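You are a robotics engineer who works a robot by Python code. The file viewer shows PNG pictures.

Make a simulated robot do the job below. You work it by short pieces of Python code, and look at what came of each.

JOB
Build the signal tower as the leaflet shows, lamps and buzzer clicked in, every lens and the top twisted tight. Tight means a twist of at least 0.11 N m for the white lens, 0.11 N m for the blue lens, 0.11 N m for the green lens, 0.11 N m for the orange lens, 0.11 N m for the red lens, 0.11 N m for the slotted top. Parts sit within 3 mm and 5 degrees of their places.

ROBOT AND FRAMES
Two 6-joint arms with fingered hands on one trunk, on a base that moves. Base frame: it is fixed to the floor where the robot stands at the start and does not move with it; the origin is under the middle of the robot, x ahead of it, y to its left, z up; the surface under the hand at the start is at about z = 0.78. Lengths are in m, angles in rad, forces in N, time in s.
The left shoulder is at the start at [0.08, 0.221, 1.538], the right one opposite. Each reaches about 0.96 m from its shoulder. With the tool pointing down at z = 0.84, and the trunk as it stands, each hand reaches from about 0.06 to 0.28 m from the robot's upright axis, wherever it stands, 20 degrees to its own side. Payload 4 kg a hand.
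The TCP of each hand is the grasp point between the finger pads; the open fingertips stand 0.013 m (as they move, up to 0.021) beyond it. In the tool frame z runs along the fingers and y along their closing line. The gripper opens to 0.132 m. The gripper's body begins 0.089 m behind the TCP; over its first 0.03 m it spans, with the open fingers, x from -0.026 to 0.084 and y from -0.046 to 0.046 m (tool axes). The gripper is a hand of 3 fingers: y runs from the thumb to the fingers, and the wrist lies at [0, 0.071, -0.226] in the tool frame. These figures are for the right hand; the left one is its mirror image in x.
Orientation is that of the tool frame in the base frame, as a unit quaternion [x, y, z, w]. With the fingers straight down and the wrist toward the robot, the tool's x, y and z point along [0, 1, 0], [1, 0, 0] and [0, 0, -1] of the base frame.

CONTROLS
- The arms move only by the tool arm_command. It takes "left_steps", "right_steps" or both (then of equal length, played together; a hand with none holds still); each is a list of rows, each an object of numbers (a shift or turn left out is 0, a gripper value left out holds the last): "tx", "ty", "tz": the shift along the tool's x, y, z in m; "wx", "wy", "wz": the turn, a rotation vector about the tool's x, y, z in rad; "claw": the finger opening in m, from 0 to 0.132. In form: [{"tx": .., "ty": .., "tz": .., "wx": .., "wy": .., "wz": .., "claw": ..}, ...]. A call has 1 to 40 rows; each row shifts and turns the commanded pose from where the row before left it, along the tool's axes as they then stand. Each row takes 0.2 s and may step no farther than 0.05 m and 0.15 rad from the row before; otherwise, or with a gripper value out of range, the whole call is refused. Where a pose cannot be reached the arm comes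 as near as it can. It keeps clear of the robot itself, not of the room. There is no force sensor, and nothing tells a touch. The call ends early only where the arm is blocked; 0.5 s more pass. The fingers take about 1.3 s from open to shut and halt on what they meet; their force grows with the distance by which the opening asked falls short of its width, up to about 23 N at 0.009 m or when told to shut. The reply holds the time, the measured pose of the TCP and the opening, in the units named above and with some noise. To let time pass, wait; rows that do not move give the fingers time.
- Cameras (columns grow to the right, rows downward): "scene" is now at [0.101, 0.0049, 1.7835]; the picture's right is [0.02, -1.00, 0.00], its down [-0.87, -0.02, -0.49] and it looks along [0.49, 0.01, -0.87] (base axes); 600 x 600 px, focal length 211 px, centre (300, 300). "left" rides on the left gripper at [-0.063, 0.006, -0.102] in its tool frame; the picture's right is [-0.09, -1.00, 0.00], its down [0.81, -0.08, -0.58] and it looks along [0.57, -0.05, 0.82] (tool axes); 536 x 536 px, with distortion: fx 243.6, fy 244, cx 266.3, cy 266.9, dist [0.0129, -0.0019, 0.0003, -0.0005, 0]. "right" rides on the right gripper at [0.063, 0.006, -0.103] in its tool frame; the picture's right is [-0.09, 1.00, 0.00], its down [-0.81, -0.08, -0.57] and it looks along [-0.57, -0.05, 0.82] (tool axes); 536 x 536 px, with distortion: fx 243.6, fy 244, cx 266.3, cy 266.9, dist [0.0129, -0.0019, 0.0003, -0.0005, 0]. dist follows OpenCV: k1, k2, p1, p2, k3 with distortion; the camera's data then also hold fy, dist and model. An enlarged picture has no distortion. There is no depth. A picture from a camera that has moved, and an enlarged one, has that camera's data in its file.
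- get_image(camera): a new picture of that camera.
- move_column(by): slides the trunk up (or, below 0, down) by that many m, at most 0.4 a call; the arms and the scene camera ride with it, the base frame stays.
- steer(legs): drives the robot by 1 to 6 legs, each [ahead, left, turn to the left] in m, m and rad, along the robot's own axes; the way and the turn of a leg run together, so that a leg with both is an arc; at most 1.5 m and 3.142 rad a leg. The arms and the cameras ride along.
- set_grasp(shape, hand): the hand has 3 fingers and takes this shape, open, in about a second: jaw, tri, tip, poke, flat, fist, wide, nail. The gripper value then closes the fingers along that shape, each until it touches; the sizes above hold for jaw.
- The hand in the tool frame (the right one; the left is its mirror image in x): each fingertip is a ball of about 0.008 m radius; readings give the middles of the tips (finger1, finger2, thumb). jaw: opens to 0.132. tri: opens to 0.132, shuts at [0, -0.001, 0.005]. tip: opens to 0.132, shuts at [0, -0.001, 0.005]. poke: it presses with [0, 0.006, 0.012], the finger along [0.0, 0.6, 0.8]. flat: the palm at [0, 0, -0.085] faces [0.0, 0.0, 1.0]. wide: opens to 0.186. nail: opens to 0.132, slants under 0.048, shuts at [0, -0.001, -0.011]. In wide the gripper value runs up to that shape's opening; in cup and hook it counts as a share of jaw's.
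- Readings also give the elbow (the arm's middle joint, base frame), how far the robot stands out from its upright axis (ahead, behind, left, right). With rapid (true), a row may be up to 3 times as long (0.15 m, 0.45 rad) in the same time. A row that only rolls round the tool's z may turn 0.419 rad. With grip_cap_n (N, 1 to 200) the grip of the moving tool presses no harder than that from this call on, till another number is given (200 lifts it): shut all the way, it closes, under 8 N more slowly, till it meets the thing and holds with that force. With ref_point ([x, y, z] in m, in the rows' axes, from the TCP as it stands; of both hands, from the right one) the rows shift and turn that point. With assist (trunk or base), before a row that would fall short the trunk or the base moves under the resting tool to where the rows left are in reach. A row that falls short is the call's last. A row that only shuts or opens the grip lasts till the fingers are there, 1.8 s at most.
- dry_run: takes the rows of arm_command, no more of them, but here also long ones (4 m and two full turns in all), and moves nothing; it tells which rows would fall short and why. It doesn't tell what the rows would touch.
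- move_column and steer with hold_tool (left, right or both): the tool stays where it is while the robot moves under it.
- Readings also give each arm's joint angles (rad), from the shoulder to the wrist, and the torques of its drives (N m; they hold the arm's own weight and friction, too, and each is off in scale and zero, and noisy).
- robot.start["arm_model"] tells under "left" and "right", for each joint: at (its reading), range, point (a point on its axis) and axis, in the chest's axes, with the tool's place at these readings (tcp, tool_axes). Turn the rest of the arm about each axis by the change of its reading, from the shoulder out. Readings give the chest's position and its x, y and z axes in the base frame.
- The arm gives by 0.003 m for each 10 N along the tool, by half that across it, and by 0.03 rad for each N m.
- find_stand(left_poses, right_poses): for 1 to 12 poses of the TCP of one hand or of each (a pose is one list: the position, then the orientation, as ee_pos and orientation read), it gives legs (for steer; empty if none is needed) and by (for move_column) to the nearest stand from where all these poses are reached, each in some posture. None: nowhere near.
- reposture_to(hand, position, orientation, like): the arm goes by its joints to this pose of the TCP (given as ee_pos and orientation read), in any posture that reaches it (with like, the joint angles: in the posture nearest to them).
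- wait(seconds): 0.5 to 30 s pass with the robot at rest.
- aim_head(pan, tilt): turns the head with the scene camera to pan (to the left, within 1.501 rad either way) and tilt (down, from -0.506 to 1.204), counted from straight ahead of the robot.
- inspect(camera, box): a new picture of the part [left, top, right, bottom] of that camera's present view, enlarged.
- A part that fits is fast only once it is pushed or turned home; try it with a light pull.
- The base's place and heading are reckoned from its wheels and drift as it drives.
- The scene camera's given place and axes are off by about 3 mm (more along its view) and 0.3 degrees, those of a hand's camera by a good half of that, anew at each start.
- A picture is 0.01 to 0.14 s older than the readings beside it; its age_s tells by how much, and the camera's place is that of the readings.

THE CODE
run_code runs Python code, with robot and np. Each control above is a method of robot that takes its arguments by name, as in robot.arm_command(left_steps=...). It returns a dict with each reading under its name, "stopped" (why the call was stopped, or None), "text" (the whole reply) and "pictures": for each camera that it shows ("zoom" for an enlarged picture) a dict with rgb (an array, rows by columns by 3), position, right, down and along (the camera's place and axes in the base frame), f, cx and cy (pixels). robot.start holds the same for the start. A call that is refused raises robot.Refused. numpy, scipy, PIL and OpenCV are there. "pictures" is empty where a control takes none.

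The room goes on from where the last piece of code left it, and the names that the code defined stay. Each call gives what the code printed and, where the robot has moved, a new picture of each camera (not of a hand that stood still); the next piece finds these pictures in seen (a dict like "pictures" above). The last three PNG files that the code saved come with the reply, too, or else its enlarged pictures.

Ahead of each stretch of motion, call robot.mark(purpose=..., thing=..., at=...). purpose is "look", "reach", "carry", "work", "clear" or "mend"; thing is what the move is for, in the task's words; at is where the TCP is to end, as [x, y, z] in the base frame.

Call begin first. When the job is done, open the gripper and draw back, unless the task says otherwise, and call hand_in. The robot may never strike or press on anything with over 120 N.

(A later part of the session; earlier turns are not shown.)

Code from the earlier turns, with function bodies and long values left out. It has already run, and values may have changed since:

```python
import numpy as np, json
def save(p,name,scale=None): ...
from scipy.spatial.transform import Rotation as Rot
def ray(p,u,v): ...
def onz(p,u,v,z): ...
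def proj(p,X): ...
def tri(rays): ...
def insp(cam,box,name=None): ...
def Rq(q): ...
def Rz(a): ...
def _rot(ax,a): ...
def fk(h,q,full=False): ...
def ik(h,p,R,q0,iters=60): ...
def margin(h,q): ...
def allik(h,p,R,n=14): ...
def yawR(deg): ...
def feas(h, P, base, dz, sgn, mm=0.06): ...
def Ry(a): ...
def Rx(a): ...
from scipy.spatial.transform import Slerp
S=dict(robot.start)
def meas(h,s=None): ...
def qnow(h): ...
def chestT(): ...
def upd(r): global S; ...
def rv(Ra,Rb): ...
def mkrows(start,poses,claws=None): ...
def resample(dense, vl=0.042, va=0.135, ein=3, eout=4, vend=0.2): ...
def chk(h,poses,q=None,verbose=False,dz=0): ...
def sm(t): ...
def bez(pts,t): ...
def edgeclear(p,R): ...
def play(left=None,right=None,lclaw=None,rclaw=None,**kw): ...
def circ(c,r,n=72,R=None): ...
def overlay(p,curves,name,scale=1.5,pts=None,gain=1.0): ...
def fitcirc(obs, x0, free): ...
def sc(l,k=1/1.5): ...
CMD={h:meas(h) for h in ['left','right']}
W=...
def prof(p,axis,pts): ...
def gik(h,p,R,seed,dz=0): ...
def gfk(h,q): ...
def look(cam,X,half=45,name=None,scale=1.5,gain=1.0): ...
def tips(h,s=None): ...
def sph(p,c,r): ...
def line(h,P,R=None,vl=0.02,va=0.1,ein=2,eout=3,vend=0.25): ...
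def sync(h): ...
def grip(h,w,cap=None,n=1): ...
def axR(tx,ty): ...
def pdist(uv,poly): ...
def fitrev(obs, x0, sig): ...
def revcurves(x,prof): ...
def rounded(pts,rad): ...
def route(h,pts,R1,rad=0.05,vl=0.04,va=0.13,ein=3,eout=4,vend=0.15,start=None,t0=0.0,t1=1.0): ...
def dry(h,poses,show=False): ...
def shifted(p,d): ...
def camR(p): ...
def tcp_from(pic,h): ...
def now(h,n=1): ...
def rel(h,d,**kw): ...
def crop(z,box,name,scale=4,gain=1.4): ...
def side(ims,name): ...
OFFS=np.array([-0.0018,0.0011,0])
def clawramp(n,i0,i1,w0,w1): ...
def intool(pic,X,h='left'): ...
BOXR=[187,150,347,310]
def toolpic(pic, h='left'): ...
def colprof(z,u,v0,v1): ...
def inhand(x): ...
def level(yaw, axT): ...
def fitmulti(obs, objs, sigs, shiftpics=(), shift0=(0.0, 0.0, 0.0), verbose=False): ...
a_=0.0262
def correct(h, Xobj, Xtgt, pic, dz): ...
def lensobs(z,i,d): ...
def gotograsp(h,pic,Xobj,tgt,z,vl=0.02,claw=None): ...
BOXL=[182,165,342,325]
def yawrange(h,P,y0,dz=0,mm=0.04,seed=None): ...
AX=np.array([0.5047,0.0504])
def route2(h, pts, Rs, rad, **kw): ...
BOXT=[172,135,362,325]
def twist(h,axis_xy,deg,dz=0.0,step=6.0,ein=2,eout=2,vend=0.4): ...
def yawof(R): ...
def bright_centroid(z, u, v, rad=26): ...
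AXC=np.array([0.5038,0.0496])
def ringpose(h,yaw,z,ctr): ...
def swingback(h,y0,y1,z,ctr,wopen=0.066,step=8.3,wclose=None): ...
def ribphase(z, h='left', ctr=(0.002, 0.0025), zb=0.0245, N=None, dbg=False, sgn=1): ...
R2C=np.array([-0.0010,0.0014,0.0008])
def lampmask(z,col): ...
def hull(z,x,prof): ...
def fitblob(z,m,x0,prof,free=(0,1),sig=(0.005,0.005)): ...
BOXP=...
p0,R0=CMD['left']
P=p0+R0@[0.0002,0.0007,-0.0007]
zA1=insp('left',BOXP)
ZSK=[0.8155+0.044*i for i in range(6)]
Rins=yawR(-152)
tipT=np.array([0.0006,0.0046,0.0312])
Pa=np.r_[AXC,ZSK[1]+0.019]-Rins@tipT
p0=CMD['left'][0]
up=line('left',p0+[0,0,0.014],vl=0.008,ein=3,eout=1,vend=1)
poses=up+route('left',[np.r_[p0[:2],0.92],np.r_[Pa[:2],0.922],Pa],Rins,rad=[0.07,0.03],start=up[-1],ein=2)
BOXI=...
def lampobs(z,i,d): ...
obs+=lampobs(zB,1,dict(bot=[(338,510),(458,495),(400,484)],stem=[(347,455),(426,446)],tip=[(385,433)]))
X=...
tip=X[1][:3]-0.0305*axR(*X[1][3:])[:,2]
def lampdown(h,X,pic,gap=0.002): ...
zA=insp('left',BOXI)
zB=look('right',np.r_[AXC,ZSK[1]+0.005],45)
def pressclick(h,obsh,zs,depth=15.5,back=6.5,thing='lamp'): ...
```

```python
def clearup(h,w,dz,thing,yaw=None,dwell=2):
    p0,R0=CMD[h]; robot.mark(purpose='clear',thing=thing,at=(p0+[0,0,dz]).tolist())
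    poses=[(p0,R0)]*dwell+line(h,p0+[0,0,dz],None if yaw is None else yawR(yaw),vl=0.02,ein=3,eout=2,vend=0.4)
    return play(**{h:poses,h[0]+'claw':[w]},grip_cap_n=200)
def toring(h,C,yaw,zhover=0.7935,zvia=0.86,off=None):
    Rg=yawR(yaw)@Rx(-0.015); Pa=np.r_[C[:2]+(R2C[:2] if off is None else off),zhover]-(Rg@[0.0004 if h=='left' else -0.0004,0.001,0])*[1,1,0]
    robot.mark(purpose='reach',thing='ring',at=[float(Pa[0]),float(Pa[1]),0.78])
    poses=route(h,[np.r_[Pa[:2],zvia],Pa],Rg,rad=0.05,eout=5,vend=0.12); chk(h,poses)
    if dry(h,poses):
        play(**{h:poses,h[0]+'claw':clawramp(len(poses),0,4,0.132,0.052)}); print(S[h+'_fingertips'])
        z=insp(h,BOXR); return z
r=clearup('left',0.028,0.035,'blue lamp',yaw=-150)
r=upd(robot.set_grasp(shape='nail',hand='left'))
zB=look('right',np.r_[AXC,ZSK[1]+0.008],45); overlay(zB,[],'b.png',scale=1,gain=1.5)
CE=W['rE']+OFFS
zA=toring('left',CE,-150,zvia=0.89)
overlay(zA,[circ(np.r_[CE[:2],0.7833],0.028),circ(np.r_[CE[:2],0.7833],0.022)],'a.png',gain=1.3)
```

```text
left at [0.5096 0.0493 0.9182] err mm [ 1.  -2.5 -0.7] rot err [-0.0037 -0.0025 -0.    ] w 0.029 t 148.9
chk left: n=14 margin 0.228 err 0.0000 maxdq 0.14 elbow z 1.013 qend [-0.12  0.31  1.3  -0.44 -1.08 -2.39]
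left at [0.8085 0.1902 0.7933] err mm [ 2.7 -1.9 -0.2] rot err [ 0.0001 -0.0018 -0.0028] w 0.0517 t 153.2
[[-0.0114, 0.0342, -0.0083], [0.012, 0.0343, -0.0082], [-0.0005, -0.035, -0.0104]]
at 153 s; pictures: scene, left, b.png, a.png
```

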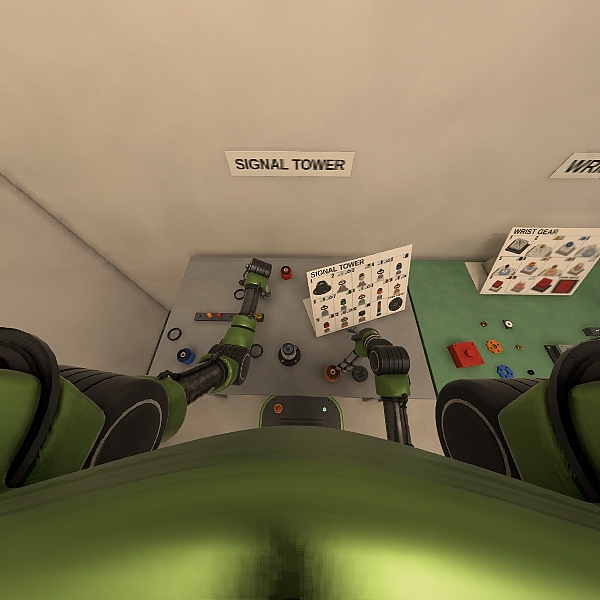

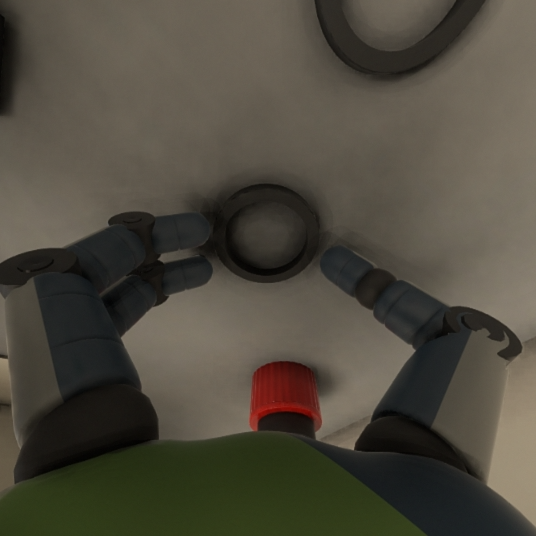

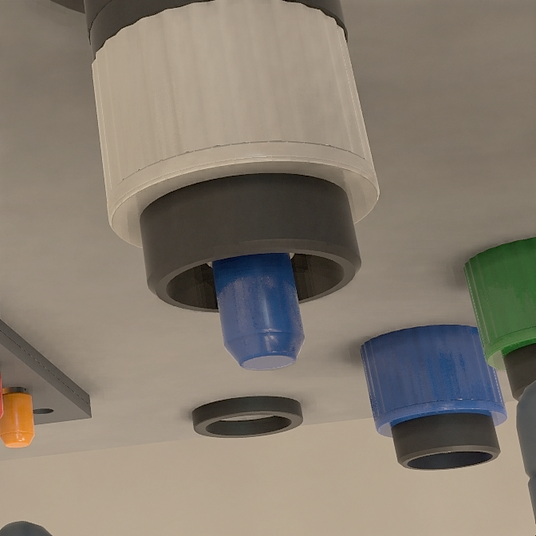

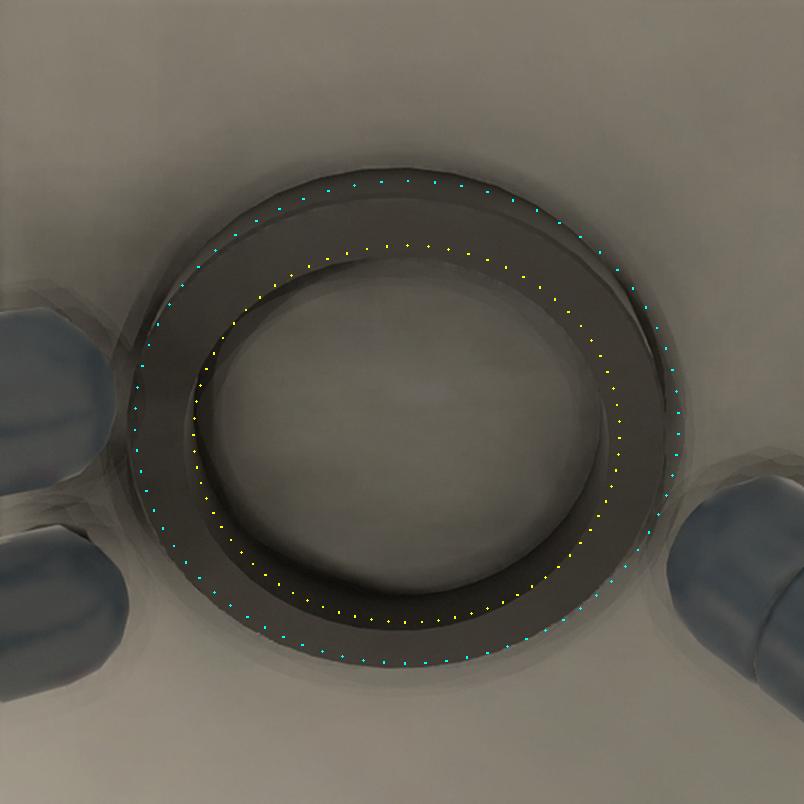

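```python
obs=lensobs(zB,0,{})+[(zB,0,0.0038,0.0217,[(147,282),(361,262)]),(zB,0,-0.009,0.0217,[(262,174)]),(zB,0,-0.0098,0.028,[(108,219),(379,192)]),(zB,0,0.005,0.018,[(166,290),(343,270)])]
X,_=fitmulti(obs,[[0.5068,0.051,0.864,0,0]],[[.01,.002,.01,.002,.002]]); print('lamp top above socket',prof(zB,X[0][:2],[(269,362)])[0][1]-X[0][2])
def ringobs(z,i,d):
    key=dict(it=(0,0.0222),ot=(-0.0004,0.028),ob=(-0.0078,0.028),ib=(-0.0082,0.0222))
    return [(z,i)+key[n]+(sc(v),) for n,v in d.items()]
def pickring(h,z,d,tgt=(0.0004,0.001)):
    pc,Rc=tcp_from(z,h)
    X,_=fitmulti(ringobs(z,0,d),[[pc[0],pc[1],0.7833,0,0]],[[.01,.01,.002,.002,.002]]); v=intool(z,X[0][:3],h); print(X[0],'in tool',v)
    p0,R0=CMD[h]; vv=v-np.array([tgt[0],tgt[1],-0.003]); d_=R0@vv; xy=p0[:2]+d_[:2]
    zc=p0[2]+d_[2]; print('shift',d_*1000,'contact z',zc)
    return xy,zc
def gripring(h,xy,zc):
    p0,R0=CMD[h]
    zs=[p0[2]-0.001,zc+0.007,zc+0.003,zc+0.0005,zc-0.001,zc-0.002,zc-0.0025,zc-0.003,zc-0.0035]+[zc-0.0035]*5
    cl=[None]*6+[0.038]
    play(**{h:[(np.r_[xy,z],R0) for z in zs],h[0]+'claw':cl},grip_cap_n=6); print(S[h+'_fingertips'],S[h+'_joint torques'])
    z0=insp(h,BOXR)
    robot.mark(purpose='carry',thing='ring',at=[0.504,0.05,float(ZSK[STAGE])])
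    rel(h,[0,0,15],vl=0.006,ein=2,eout=1,vend=0.8); print(S[h+'_fingertips'])
    z1=insp(h,BOXR); overlay(z0,[],'b.png',scale=1,gain=1.5); overlay(z1,[],'a.png',gain=1.6); return z1
STAGE=1
xy,zc=pickring('left',zA,dict(it=[(184,440),(609,440),(398,257),(398,630)],ot=[(128,440),(666,440),(398,668)],ob=[(398,167)]))
```

```text
rms 0.36 shift [0. 0. 0.]
lamp top above socket 0.021860610780550127
rms 0.56 shift [0. 0. 0.]
[ 0.806   0.1882  0.7829  0.0001 -0.0002] in tool [-0.      0.0007  0.0104]
shift [ -0.1392   0.3977 -13.3661] contact z 0.7801339023203553
at 153 s; pictures: none, as the robot has not moved
```

```python
zA=gripring('left',xy,zc)
```

```text
left at [0.8079 0.1906 0.78  ] err mm [ 2.3 -1.9  3.4] rot err [ 0.0006 -0.009  -0.0027] w 0.0494 t 156.3
[[-0.0124, 0.0317, -0.0097], [0.0121, 0.0331, -0.0086], [-0.0002, -0.0335, -0.011]] [0.22, 9.38, 1.64, 5.98, 0.14, 0.33, 0.06]
left at [0.8073 0.1902 0.7904] err mm [ 1.7 -2.3 -1.2] rot err [ 0.0001 -0.0018 -0.0028] w 0.0427 t 157.7
[[-0.0116, 0.0285, -0.0118], [0.0122, 0.0302, -0.0106], [-0.0001, -0.0302, -0.0122]]
at 158 s; pictures: scene, left, b.png, a.png
```

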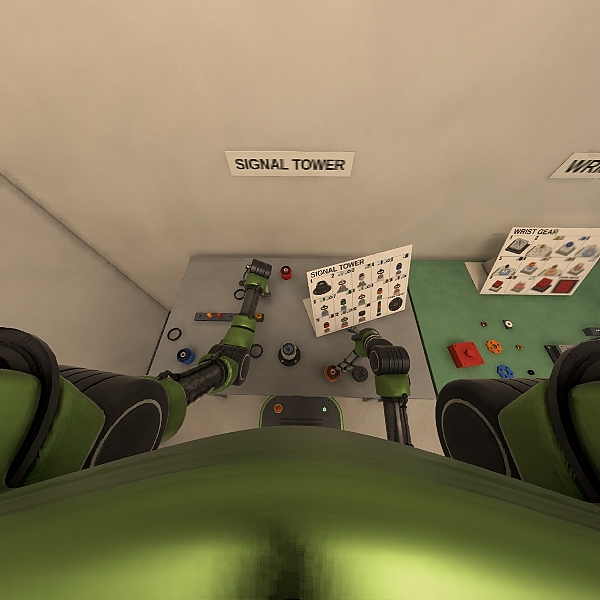

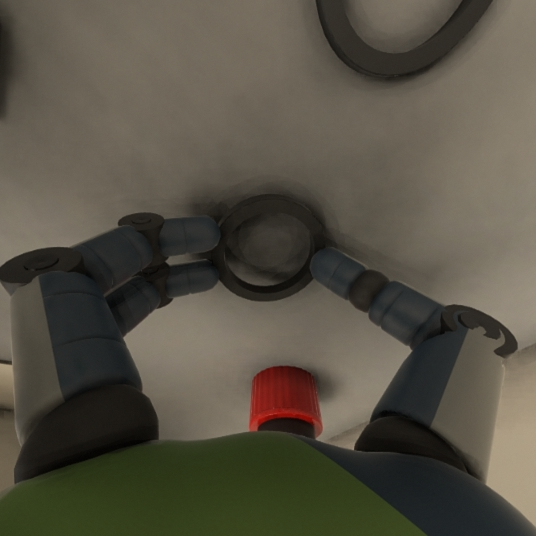

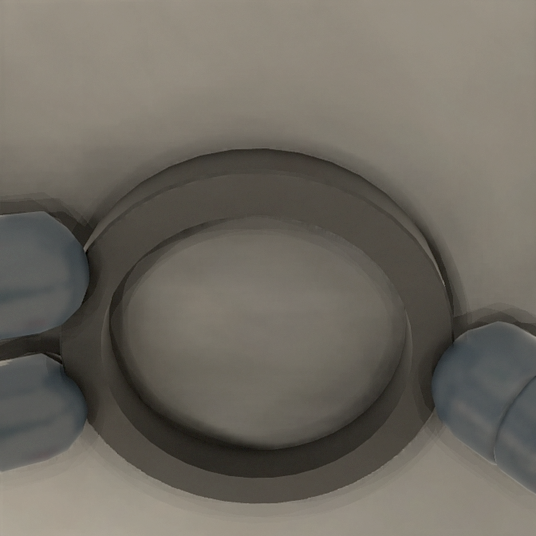

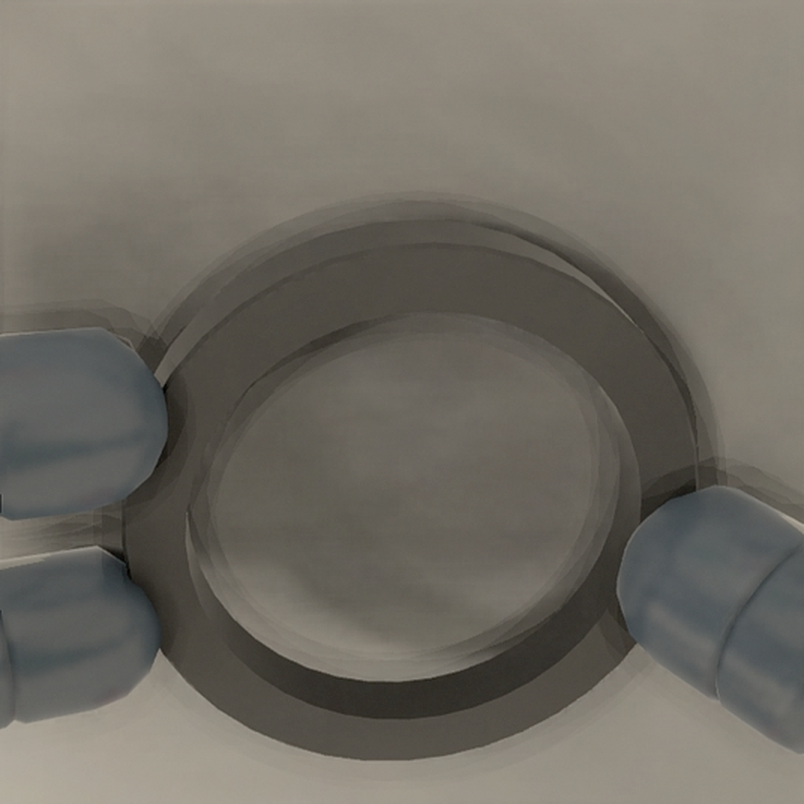

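```python
def ringinhand(h,z,d):
    zT=toolpic(z,h)
    X,_=fitmulti(ringobs(zT,0,d),[[0,0.001,0.002,0,0.09]],[[.01,.01,.005,.1,.03]]); print(X[0])
    return inhand(X[0])
def carryring(h,ringT,ringAx,stage,yaw,via=None):
    Rr=level(yaw,ringAx); zs=ZSK[stage]
    Pa=np.r_[AXC,zs+0.005+0.0045+0.008]-Rr@ringT; zt=zs+0.022+0.035
    p0=CMD[h][0]
    pts=[np.r_[p0[:2],max(zt-0.03,0.86)]]+(via or [])+[np.r_[Pa[:2],zt],Pa]
    poses=route(h,pts,Rr,rad=[0.06]*(len(pts)-2)+[0.02],vl=0.032,eout=5,vend=0.1); chk(h,poses)
    if dry(h,poses):
        play(**{h:poses}); print(S[h+'_fingertips']); o='right' if h=='left' else 'left'
        zA=insp(h,BOXR); overlay(zA,[],'a.png',gain=1.6)
        zB=look(o,np.r_[AXC,zs+0.005],50,'b.png',gain=1.6); return zA,zB
ringT,ringAx=ringinhand('left',zA,dict(it=[(186,520),(640,490),(440,312),(395,718)],ot=[(122,520),(697,470),(390,760),(430,243)],ob=[(420,216)],ib=[(390,682)]))
zA,zB=carryring('left',ringT,ringAx,1,-160)
```

```text
rms 1.81 shift [0. 0. 0.]
[ 0.0009  0.0014  0.0018 -0.0958  0.1063]
chk left: n=18 margin 0.287 err 0.0000 maxdq 0.12 elbow z 1.014 qend [-0.93 -0.27  2.16 -0.79 -1.66 -2.06]
left at [0.5037 0.0505 0.8737] err mm [ 1.4  0.3 -1.4] rot err [-0.0042 -0.001  -0.0029] w 0.0432 t 161.8
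[[-0.0116, 0.0285, -0.0118], [0.0119, 0.0306, -0.0092], [-0.0002, -0.0286, -0.0134]]
at 162 s; pictures: scene, left, a.png, b.png
```

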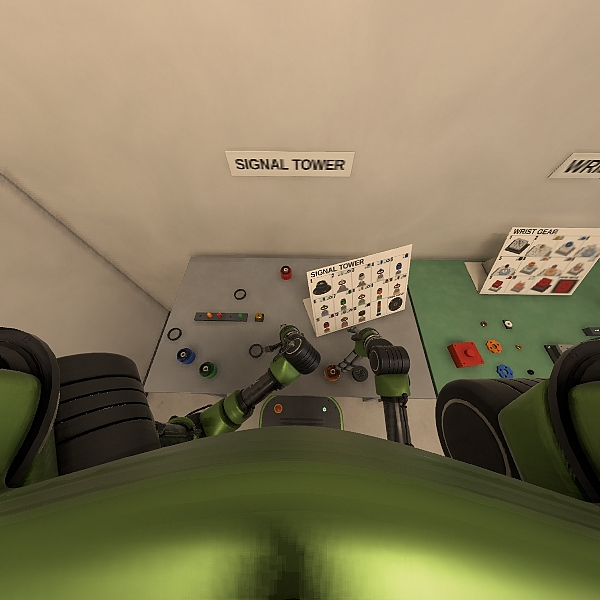

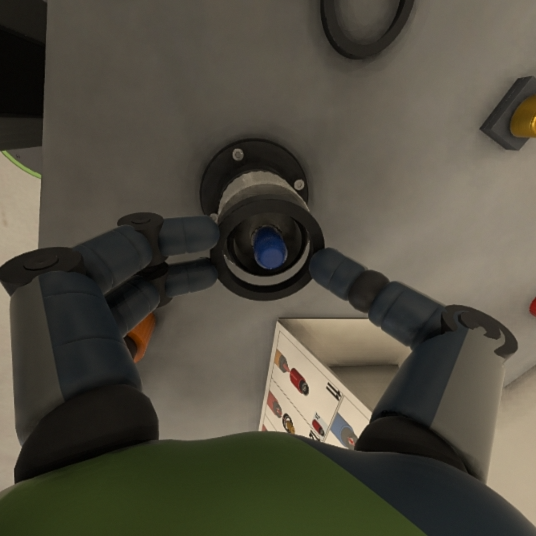

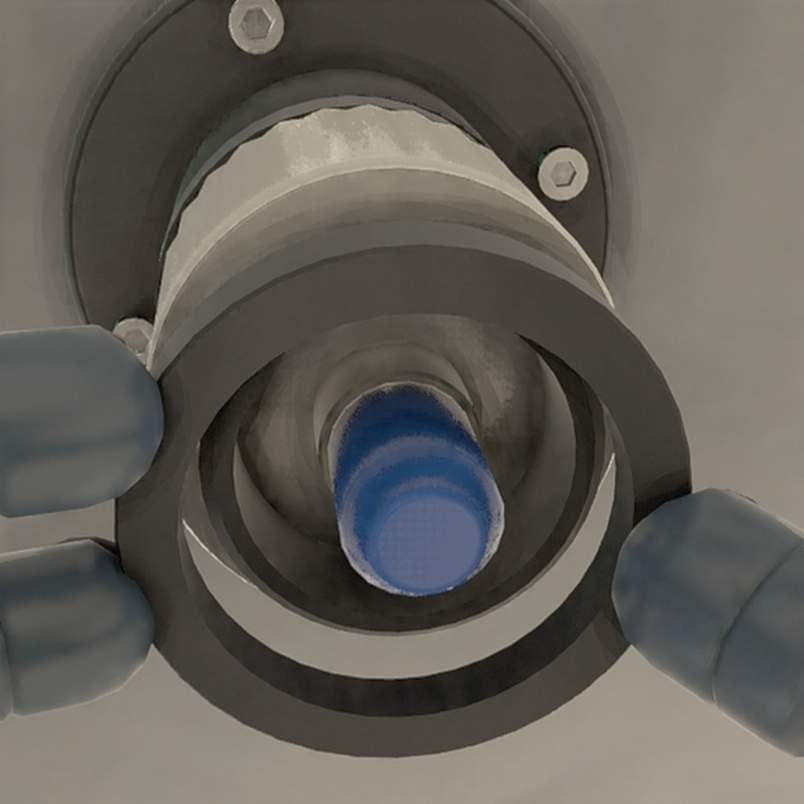

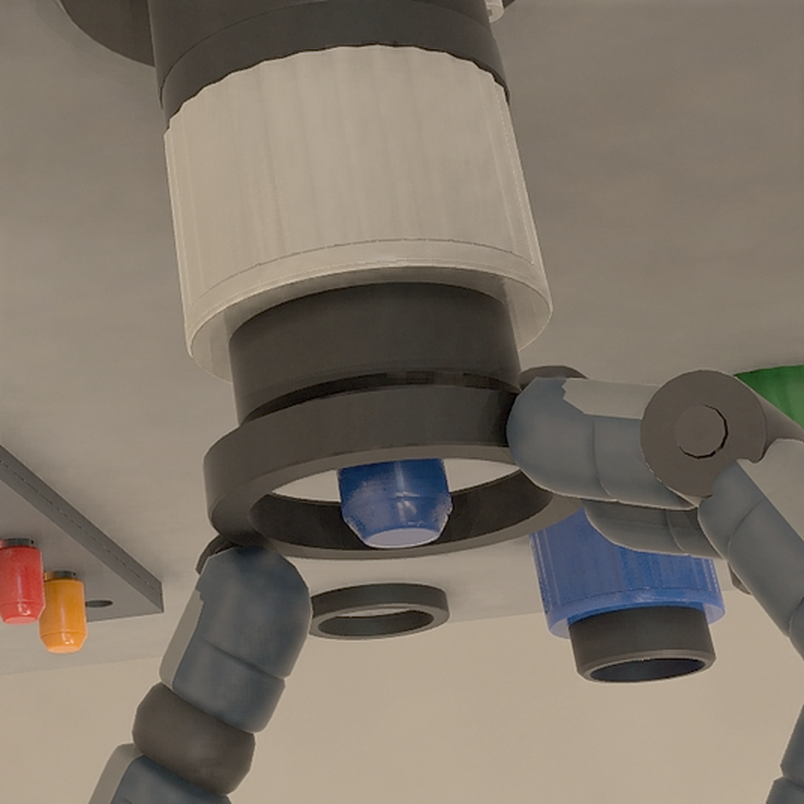

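```python
obs=lensobs(zA,0,dict(rimin=[(233,465),(576,455),(400,617)],rimout=[(198,470),(604,460),(400,633)],sh=[(390,163)],bot=[(370,103)]))+[(zA,0,0.022,0,sc([(428,541)])),(zA,0,0,0.008,sc([(402,383)]))]
obs+=lensobs(zB,0,dict(sh=[(187,348),(553,305)],neckb=[(395,283)],bot=[(164,135),(370,44)]))+[(zB,0,0.022,0,sc([(401,538)]))]
obs+=ringobs(zA,1,dict(it=[(180,520),(635,490),(430,314),(395,716)],ot=[(116,520),(692,470),(390,757),(420,246)],ob=[(415,219)],ib=[(390,679)]))
obs+=ringobs(zB,1,dict(ob=[(204,466),(400,385)],ot=[(209,518),(400,445),(380,558)],it=[(249,515),(400,459),(330,547)]))
def fitpair(obs,stage,dz2,zB,verbose=True):
    X,sh=fitmulti(obs,[np.r_[AX,ZSK[stage],0,0],np.r_[AX,ZSK[stage]+dz2,0,0]],[[.01,.01,.01,.003,.003],[.01,.01,.01,.1,.1]],[zB],verbose=verbose)
    print(X,'offset mm',(X[1]-X[0])[:3]*1000); return X,sh
X,sh=fitpair(obs,1,0.017,zB)
def ringon(h,X,pic,stop=0.0):
    P1,R1=correct(h,X[1],X[0],pic,-0.0015); print('move',(P1-CMD[h][0])*1000)
    D=(X[1][2]-X[0][2])-0.0015-(-0.009+0.0082)-stop
    poses=line(h,P1,R1,vl=0.002,va=0.03,ein=1,eout=1,vend=1)+[(P1-[0,0,d],R1) for d in (0.0005,0.0015,0.003,0.005,0.008,0.011) if d<D-0.002]+[(P1-[0,0,D-0.002],R1),(P1-[0,0,D-0.0005],R1),(P1-[0,0,D],R1)]
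    play(**{h:poses}); print(S[h+'_fingertips'],S[h+'_joint torques'])
```

```text
(0, 0.005, 0.018) [0.8 0.9 2.3]
(0, 0.0038, 0.0217) [ 0.4 -0.4 -1.6]
(0, -0.0098, 0.028) [-0.3]
(0, -0.045, 0.028) [1.7]
(0, 0.022, 0) [0.2 2.3]
(0, 0, 0.008) [-2.9]
(0, -0.0098, 0.028) [ 0.2 -0.3]
(0, -0.009, 0.0217) [-0.8]
(0, -0.045, 0.028) [0.1 0.6]
(0, 0.022, 0) [ 1.1 -0.1]
(1, 0, 0.0222) [-0.9 -0.5 -0.5 -0.9]
(1, -0.0004, 0.028) [-0.6 -0.2 -0.2 -0.4]
(1, -0.0078, 0.028) [1.5]
(1, -0.0082, 0.0222) [4.8]
(1, -0.0078, 0.028) [-0.3  2.9]
(1, -0.0004, 0.028) [-0.1 -1.6  0.8]
(1, 0, 0.0222) [-1.3 -0.  -0.4]
rms 1.4 shift [-0.0022 -0.0013 -0.0035]
[[ 0.5046  0.0489  0.8588  0.0007 -0.0008]
 [ 0.5041  0.0474  0.8767  0.0269 -0.021 ]] offset mm [-0.464  -1.4884 17.8598]
at 162 s; pictures: none, as the robot has not moved
```

```python
ringon('left',X,zA)
zA=insp('left',BOXR); overlay(zA,[],'a.png',scale=1,gain=1.6)
zB=look('right',np.r_[AXC,ZSK[1]],50,'b.png',scale=1,gain=1.6)
```

```text
move [ 0.5271  1.439  -1.5392]
left at [0.5052 0.0499 0.8567] err mm [ 2.4 -1.8  0.3] rot err [-0.0027 -0.0019 -0.0041] w 0.0432 t 164.2
[[-0.0116, 0.0285, -0.0118], [0.0119, 0.0306, -0.0092], [-0.0002, -0.0286, -0.0134]] [0.44, 2.32, 1.53, 7.89, -0.25, 0.56, 0.16]
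at 164 s; pictures: scene, left, a.png, b.png
```

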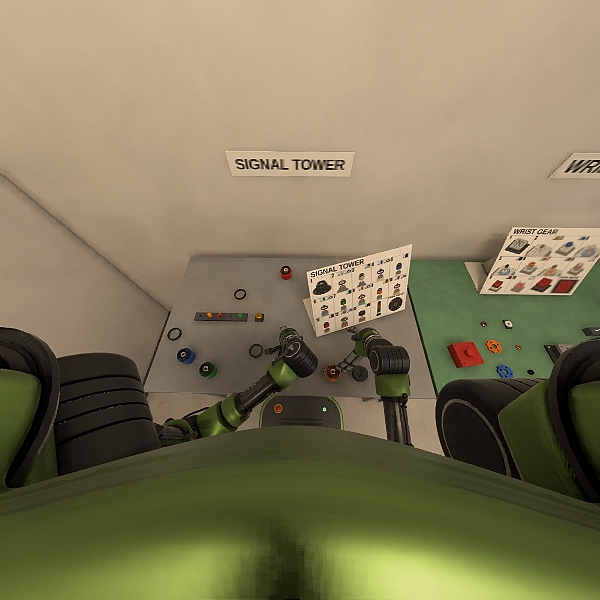

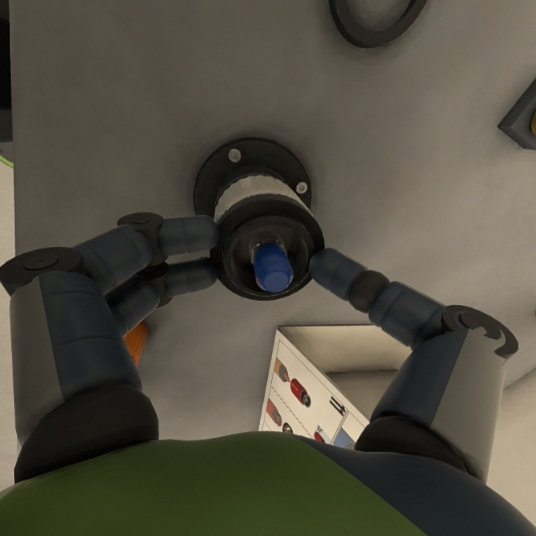

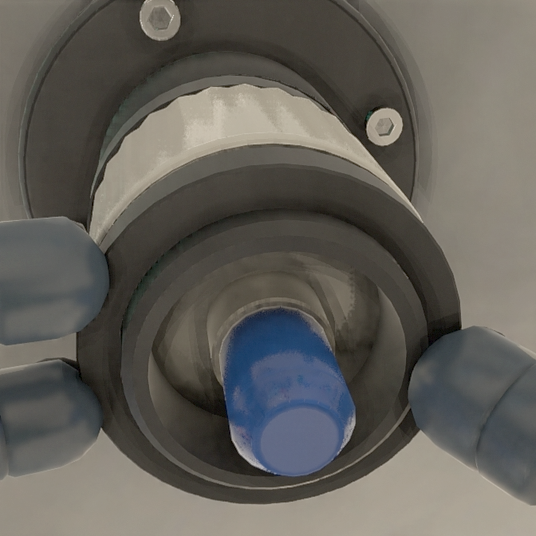

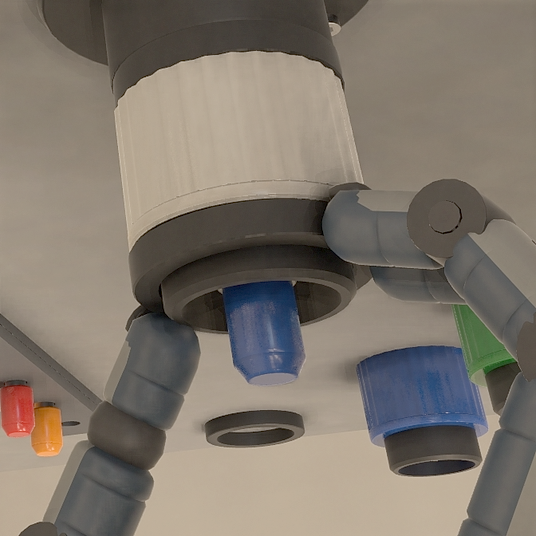

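```python
CD=W['rD']+OFFS
for dz in [0.07,0.08,0.09,0.1]:
    q,e=gik('left',np.r_[CD[:2],0.7765],yawR(-150)@Rx(-0.015),[0.1,0.3,1.2,-0.3,-1.0,-2.5],dz); print(dz,np.round(q,2),round(e,4),yawrange('left',np.r_[AX,0.886],-175,dz)[1][0],yawrange('left',np.r_[AX,0.93],-175,dz)[1][0])
def column(by):
    c0=S['chest position'][2]; r=upd(robot.move_column(by=by)); d=S['chest position'][2]-c0
    for h in CMD: CMD[h]=(CMD[h][0]+[0,0,by],CMD[h][1]); print(h,'err',np.round((meas(h)[0]-CMD[h][0])*1000,1))
    print('column',d,S['trunk travel left (down, up)'])
r=clearup('left',0.056,0.02,'ring',yaw=-155,dwell=3)
Lc=W['blue']+OFFS
robot.mark(purpose='reach',thing='blue lens',at=[float(Lc[0]),float(Lc[1]),0.803])
column(0.08)
r=upd(robot.set_grasp(shape='jaw',hand='left'))
def tolens(h,Lc,yaw,zvia,zg=0.8035,ctr=(0.0005,0.0015),off=None,via=None,w0=0.132):
    Rg=yawR(yaw); Pg=np.r_[Lc[:2]+(R2C[:2] if off is None else off),zg]-Rg@[ctr[0],ctr[1],0]
    poses=route(h,(via or [])+[np.r_[Pg[:2],zvia],Pg],Rg,rad=[0.05]*len(via or [])+[0.035],eout=5,vend=0.15); chk(h,poses)
    if dry(h,poses):
        play(**{h:poses,h[0]+'claw':clawramp(len(poses),0,5,w0,0.076)})
        z=insp(h,BOXL); overlay(z,[],'a.png',scale=1,gain=1.4); return z
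zA=tolens('left',Lc,-112,0.885)
zB=look('right',np.r_[AXC,ZSK[1]],50,'b.png',scale=1,gain=1.6)
```

```text
0.07 [ 0.09  0.29  1.07 -0.39 -0.77 -2.51] 0.0001 -115 -125
0.08 [ 0.09  0.3   1.02 -0.4  -0.73 -2.49] 0.0 -113 -123
0.09 [ 0.09  0.31  0.97 -0.42 -0.7  -2.46] 0.0 -111 -121
0.1 [ 0.09  0.33  0.92 -0.44 -0.66 -2.44] 0.0 -109 -119
left at [0.5043 0.0482 0.8757] err mm [ 1.5 -3.5 -0.7] rot err [-0.0038 -0.0023  0.0001] w 0.0557 t 166.9
left err [ 2.5 -2.1 -3. ]
right err [-0.7 -2.  -2.5]
column 0.07939999999999992 [-0.72, 0.12]
chk left: n=16 margin 0.284 err 0.0001 maxdq 0.19 elbow z 1.098 qend [ 0.72 -0.29  1.76 -0.39 -0.87 -2.52]
DRY: left hand would fall short: row 9, 10, 11, 12, 13, 14, 15 (row 9: the arm would meet the robot's body; short by 0.036 m and 0.07 rad; another posture of the arm reaches the last pose; with assist the robot looks for a place from which the rows are in reach)
at 169 s; pictures: scene, right, left, b.png
```

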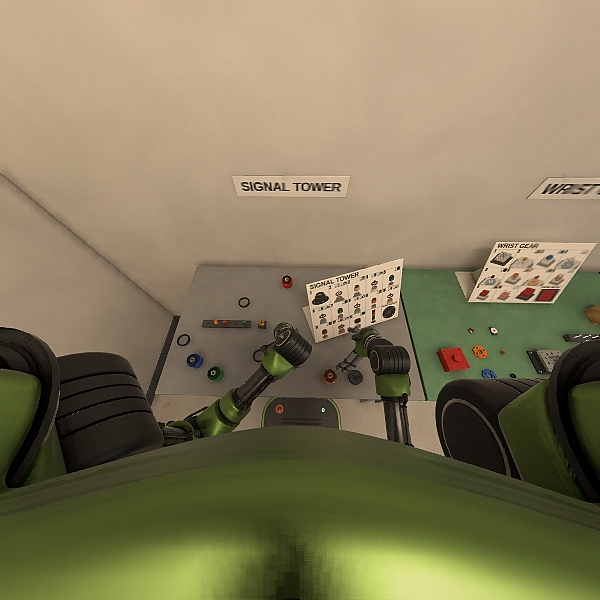

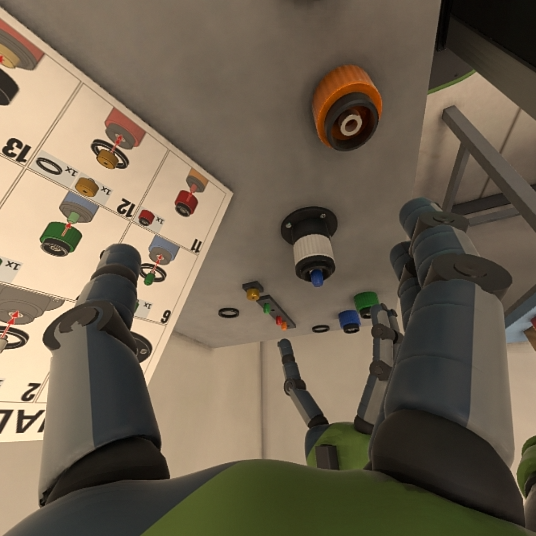

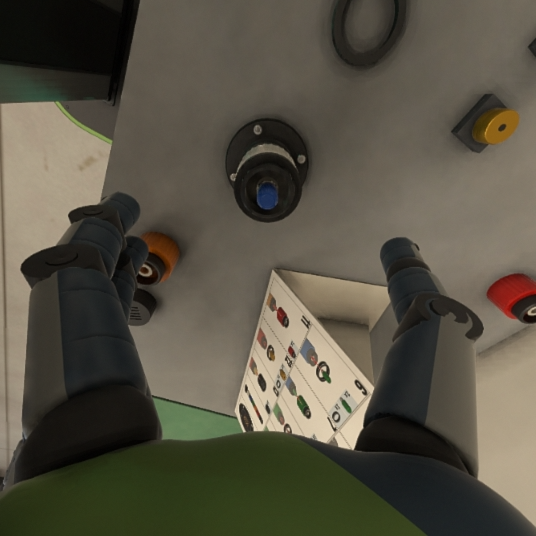

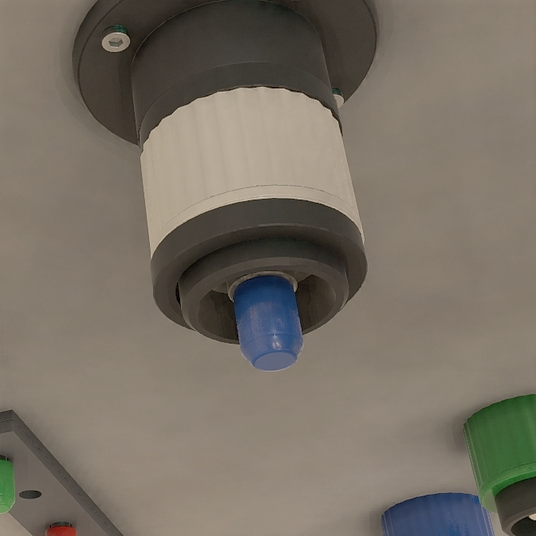

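```python
def elbow(h,q):
    c,A=chestT(); return A@fk(h,q,True)[2][2]
def tryroute(h,poses):
    c,A=chestT(); q=qnow(h); m=9; ey=9
    for p,R in poses:
        q,e=ik(h,A.T@(p-c),A.T@R,q); m=min(m,margin(h,q) if e<1e-3 else -1); ey=min(ey,abs(elbow(h,q)[1]))
    t=robot.dry_run(**{h+'_steps':mkrows(CMD[h],poses)})['text'].split('\n')[0]
    return len(poses),round(m,2),round(ey,3),t[:70]
for yaw in [-100,-85,-70,-55]:
    Rg=yawR(yaw); Pg=np.r_[Lc[:2],0.8035]
    poses=route('left',[np.array([0.56,0.28,0.92]),np.r_[Pg[:2],0.885],Pg],Rg,rad=[0.15,0.035],eout=5,vend=0.15)
    print(yaw,tryroute('left',poses))
```

```text
-100 (16, 0.34, np.float64(0.175), 'every row is in reach')
-85 (16, 0.35, np.float64(0.185), 'every row is in reach')
-70 (17, 0.35, np.float64(0.194), 'every row is in reach')
-55 (19, 0.32, np.float64(0.201), 'every row is in reach')
at 169 s; pictures: scene
```

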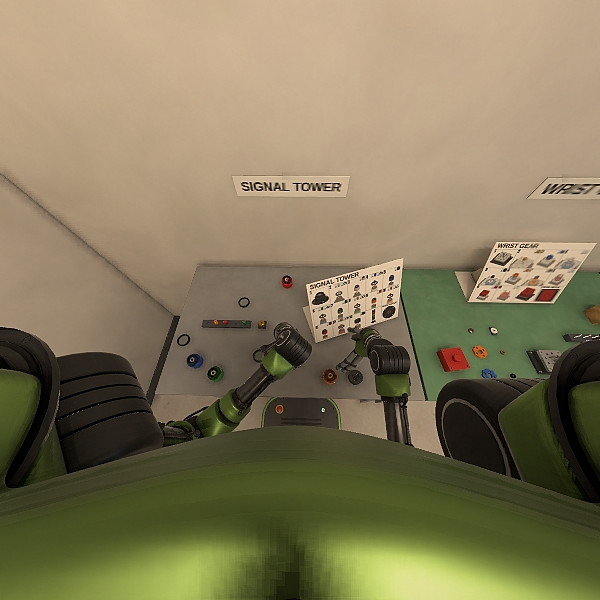

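```python
R2C=np.array([-0.0018,0.0020,0.0015])
zA=tolens('left',Lc,-85,0.885,zg=0.8045,via=[np.array([0.545,0.28,0.925])])
```

```text
chk left: n=16 margin 0.332 err 0.0001 maxdq 0.15 elbow z 1.095 qend [ 0.64 -0.23  1.72 -0.64 -1.17 -1.96]
left at [0.486  0.458  0.8024] err mm [ 1.8 -1.5 -2.1] rot err [-0.0039 -0.0022 -0.0032] w 0.0769 t 173.0
at 173 s; pictures: scene, left, a.png
```

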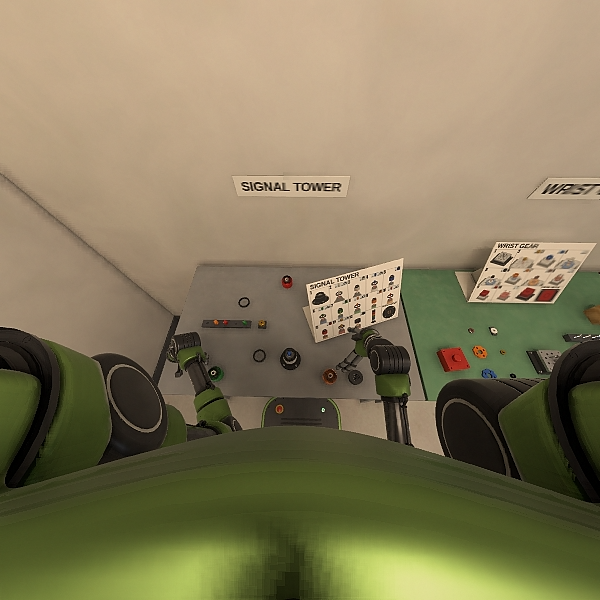

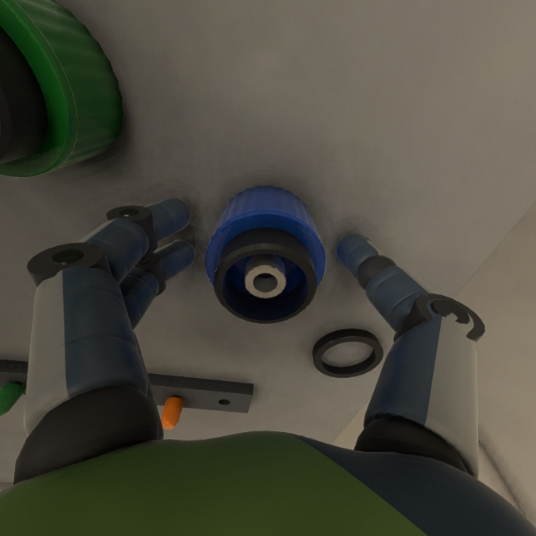

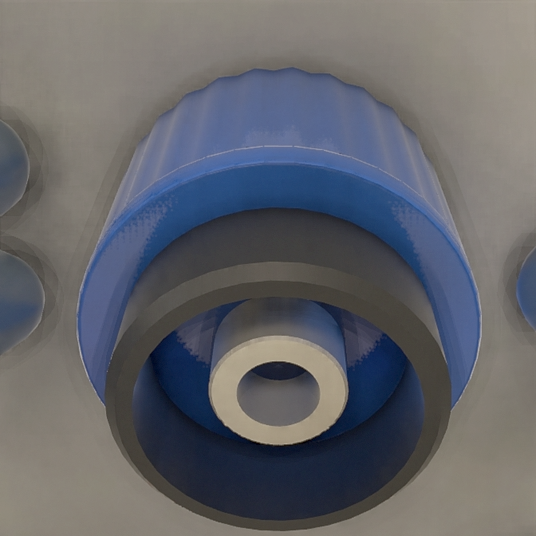

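```python
ZSK=[0.8155+0.0445*i for i in range(6)]
def carrylens(h,stage,yaws,botT,thing,via=None,axT=(0,0,-1),ztop=0.022):
    zs=ZSK[stage]+R2C[2]-0.001 if h=='left' else ZSK[stage]
    R1=level(yaws[0],axT); R2=level(yaws[1],axT); ax=AXC if h=='left' else AXR
    Ph=np.r_[ax,zs+ztop+0.015]-R1@botT; Pa=np.r_[ax,zs+0.005+0.004]-R2@botT
    robot.mark(purpose='carry',thing=thing,at=(Pa-[0,0,0.008]).tolist())
    p0=CMD[h][0]; pts=[np.r_[p0[:2],min(Ph[2],0.90)]]+(via or [])+[Ph,Pa]
    poses=route2(h,pts,[R1,R2],[0.04]+[0.12]*len(via or [])+[0.013]); chk(h,poses)
    if dry(h,poses):
        play(**{h:poses}); o='right' if h=='left' else 'left'
        zA=insp(h,BOXT); overlay(zA,[],'a.png',gain=1.5)
        zB=look(o,np.r_[AXC,zs+0.02],60,'b.png',gain=1.5); return zA,zB
AXC=np.array([0.5046,0.0484])+R2C[:2]
r=grip('left',0.0,cap=12)
zA,zB=carrylens('left',1,(-126,-118),np.array([0.0018,0.0018,0.025]),'blue lens',via=[np.array([0.545,0.28,0.92])])
```

```text
left grip w 0.0482 tips [[-0.0122, 0.0311, 0.0047], [0.012, 0.0336, 0.0041], [0.0002, -0.0346, 0.0044]] at [0.486  0.4581 0.8022] err [ 1.8 -1.4 -2.3] t 174.8
chk left: n=18 margin 0.075 err 0.0000 maxdq 0.14 elbow z 1.093 qend [-0.82 -0.19  1.95 -0.7  -1.93 -1.43]
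left at [0.5044 0.0499 0.8926] err mm [ 2.3 -2.9 -1.9] rot err [-0.0049 -0.0029 -0.0003] w 0.0482 t 178.9
at 179 s; pictures: scene, left, a.png, b.png
```

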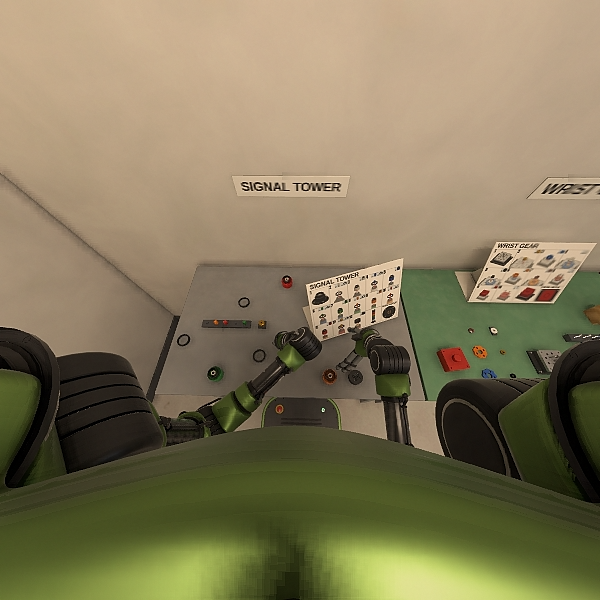

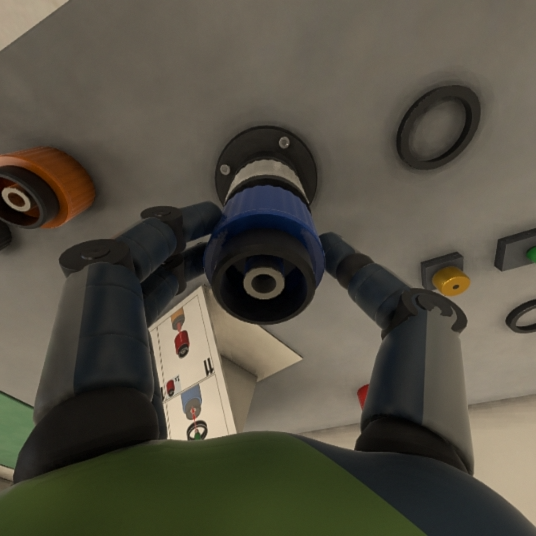

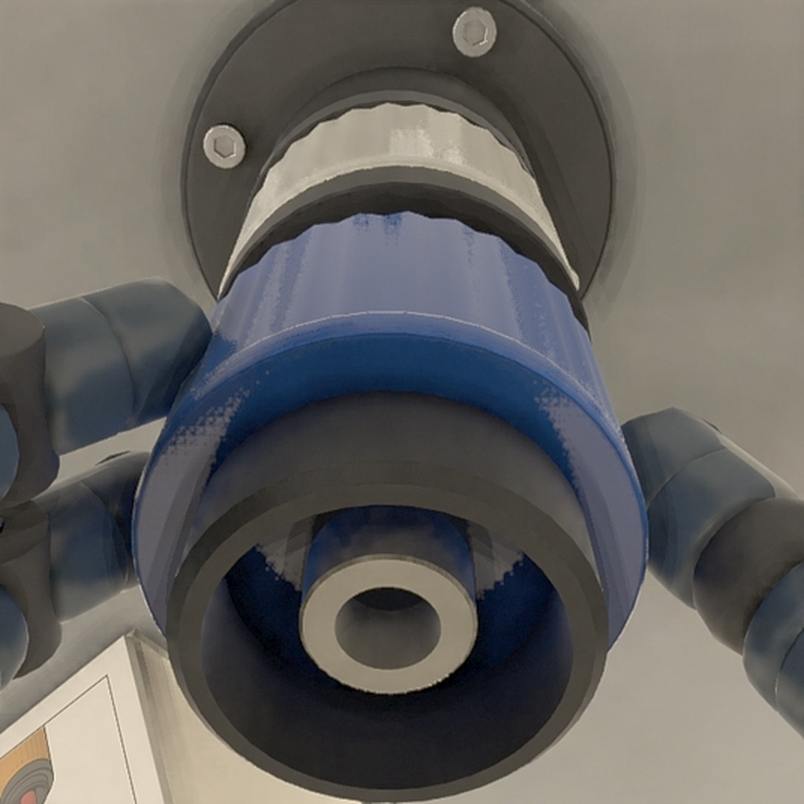

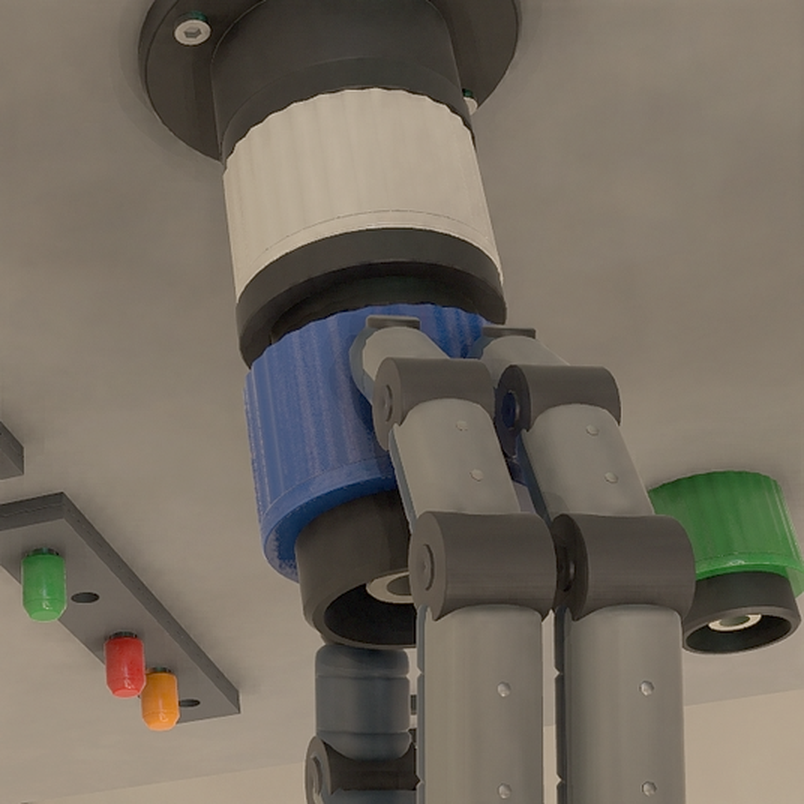

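```python
def screws(z,stage,d): return [(z,0,-0.0305-0.0445*stage,(sx*a_,sy*a_),sc([uv])) for (sx,sy),uv in d.items()]
def seatedring(z,d): return [(z,0,dict(b=-0.009,t=-0.0012)[n],0.028,sc(v)) for n,v in d.items()]
obs=screws(zA,1,{(-1,1):(474,31),(-1,-1):(223,146)})+screws(zB,1,{(1,-1):(191,31)})+seatedring(zA,dict(b=[(395,166),(260,226),(540,230)]))+seatedring(zB,dict(b=[(385,229),(235,312)],t=[(238,348),(506,315)]))
obs+=lensobs(zA,0,dict(bot=[(395,102)]))+lensobs(zB,0,dict(bot=[(370,88)]))
obs+=lensobs(zA,1,dict(hole=[(334,628),(441,628),(388,587),(388,670)],rimin=[(202,650),(574,650),(388,506),(388,789)],rimout=[(167,632),(608,632),(388,463)],neckb=[(390,391)],sh=[(132,530),(649,540)],bot=[(385,211)]))
obs+=lensobs(zB,1,dict(bot=[(245,392),(400,304)],sh=[(263,552)],rimin=[(324,616)],rimout=[(305,606),(390,650)]))
X,sh=fitpair(obs,1,0.054,zB)
print('bottom - socket',(X[1][:3]-0.045*axR(*X[1][3:])[:,2]-X[0][:3])*1000, 'lens in tool',intool(zA,X[1][:3]))
```

```text
(0, -0.075, (-0.0262, 0.0262)) [0.2 0.2]
(0, -0.075, (-0.0262, -0.0262)) [0.3 0.2]
(0, -0.075, (0.0262, -0.0262)) [-0.9 -0.9]
(0, -0.009, 0.028) [ 0.3 -1.1 -0.8]
(0, -0.009, 0.028) [-0.4  0.6]
(0, -0.0012, 0.028) [ 0.8 -1.4]
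(0, -0.045, 0.028) [2.2]
(0, -0.045, 0.028) [1.]
(1, 0, 0.0053) [1.  0.4 0.  1.3]
(1, 0.005, 0.018) [-0.7  0.7 -0.1  0.8]
(1, 0.0038, 0.0217) [-1.5 -1.4 -0.6]
(1, -0.009, 0.0217) [2.2]
(1, -0.0098, 0.028) [-0.5 -1.2]
(1, -0.045, 0.028) [0.4]
(1, -0.045, 0.028) [0.  3.7]
(1, -0.0098, 0.028) [-0.3]
(1, 0.005, 0.018) [-0.5]
(1, 0.0038, 0.0217) [-0.5  1.2]
rms 1.11 shift [-0.0009 -0.0027 -0.0044]
[[ 0.5059  0.0484  0.8593  0.0083 -0.0006]
 [ 0.5058  0.0476  0.9151 -0.0011 -0.0153]] offset mm [-0.0868 -0.8134 55.8074]
bottom - socket [-0.0377 -0.1236 10.8127] lens in tool [ 0.0029  0.0013 -0.0208]
at 179 s; pictures: none, as the robot has not moved
```

```python
def lenson(h,X,pic,hb=0.045,pre=0.0013):
    pc,Rc=tcp_from(pic,h); a=axR(*X[1][3:])[:,2]; bot=X[1][:3]-hb*a
    Q=axR(*(X[1][3:]-X[0][3:])).T
    tgt=np.r_[X[0][:2],bot[2]-0.001]; newp=tgt-Q@(bot-pc)
    P1=CMD[h][0]+(newp-pc); R1=Q@CMD[h][1]; print('move',(P1-CMD[h][0])*1000)
    D=bot[2]-0.001-(X[0][2]+0.0015)
    ds=[d for d in (0.0005,0.0015,0.003,0.005,0.007) if d<D-0.0012]+[D-0.0004,D+pre*0.6,D+pre]
    e0=meas(h)[0][2]-CMD[h][0][2]
    play(**{h:[(0.5*(CMD[h][0]+P1),R1),(P1,R1)]+[(P1-[0,0,d],R1) for d in ds]})
    e1=np.mean([meas(h)[0][2],now(h)[0][2]])-CMD[h][0][2]; print('z error change mm',round((e1-e0)*1000,1),S[h+'_joint torques'])
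    return (CMD[h][0]+R1@(Rc.T@(bot-pc)))[:2],e1-e0
axC,de=lenson('left',X,zA); print(axC,AXC)
zA_0=insp('left',BOXT); zB_0=look('right',np.r_[AXC,ZSK[1]+0.01],60)
if de<0.0042:
    robot.mark(purpose='work',thing='blue lens',at=CMD['left'][0].tolist())
    ph0=ribphase(zA_0,ctr=(0.0028,0.001),N=30)
    poses=twist('left',0.5*(axC+AXC),-86,dz=-0.0012,step=8); chk('left',poses)
    if dry('left',poses):
        r=play(left=poses); print(S['left_joint torques'])
zA=insp('left',BOXT); zB=look('right',np.r_[AXC,ZSK[1]+0.01],60); print(ph0,ribphase(zA,ctr=(0.0028,0.001),N=30))
side([crop(z,(130,120,400,400),None,3,1.6) for z in (zB_0,zB)],'b.png')
```

```text
move [ 0.2642  0.4812 -1.011 ]
left at [0.5042 0.0516 0.885 ] err mm [ 1.9 -1.7  1.1] rot err [-0.0008 -0.0055 -0.0022] w 0.0482 t 181.2
z error change mm 2.8 [0.25, 2.7, 1.46, 6.56, -0.15, 0.29, 0.1]
[0.504  0.0513] [0.5028 0.0504]
chk left: n=13 margin 0.112 err 0.0000 maxdq 0.17 elbow z 1.094 qend [-0.63 -0.4   2.08 -0.16 -1.02 -2.89]
left at [0.5089 0.0517 0.884 ] err mm [ 3.1 -0.4  1.3] rot err [ 0.0019 -0.0016  0.0013] w 0.0484 t 184.3
[-0.37, 2.22, 1.32, 8.03, 0.38, 0.93, 0.22]
(30, -3.76, 0.28) (30, 1.8, 0.31)
at 184 s; pictures: scene, left, b.png
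```

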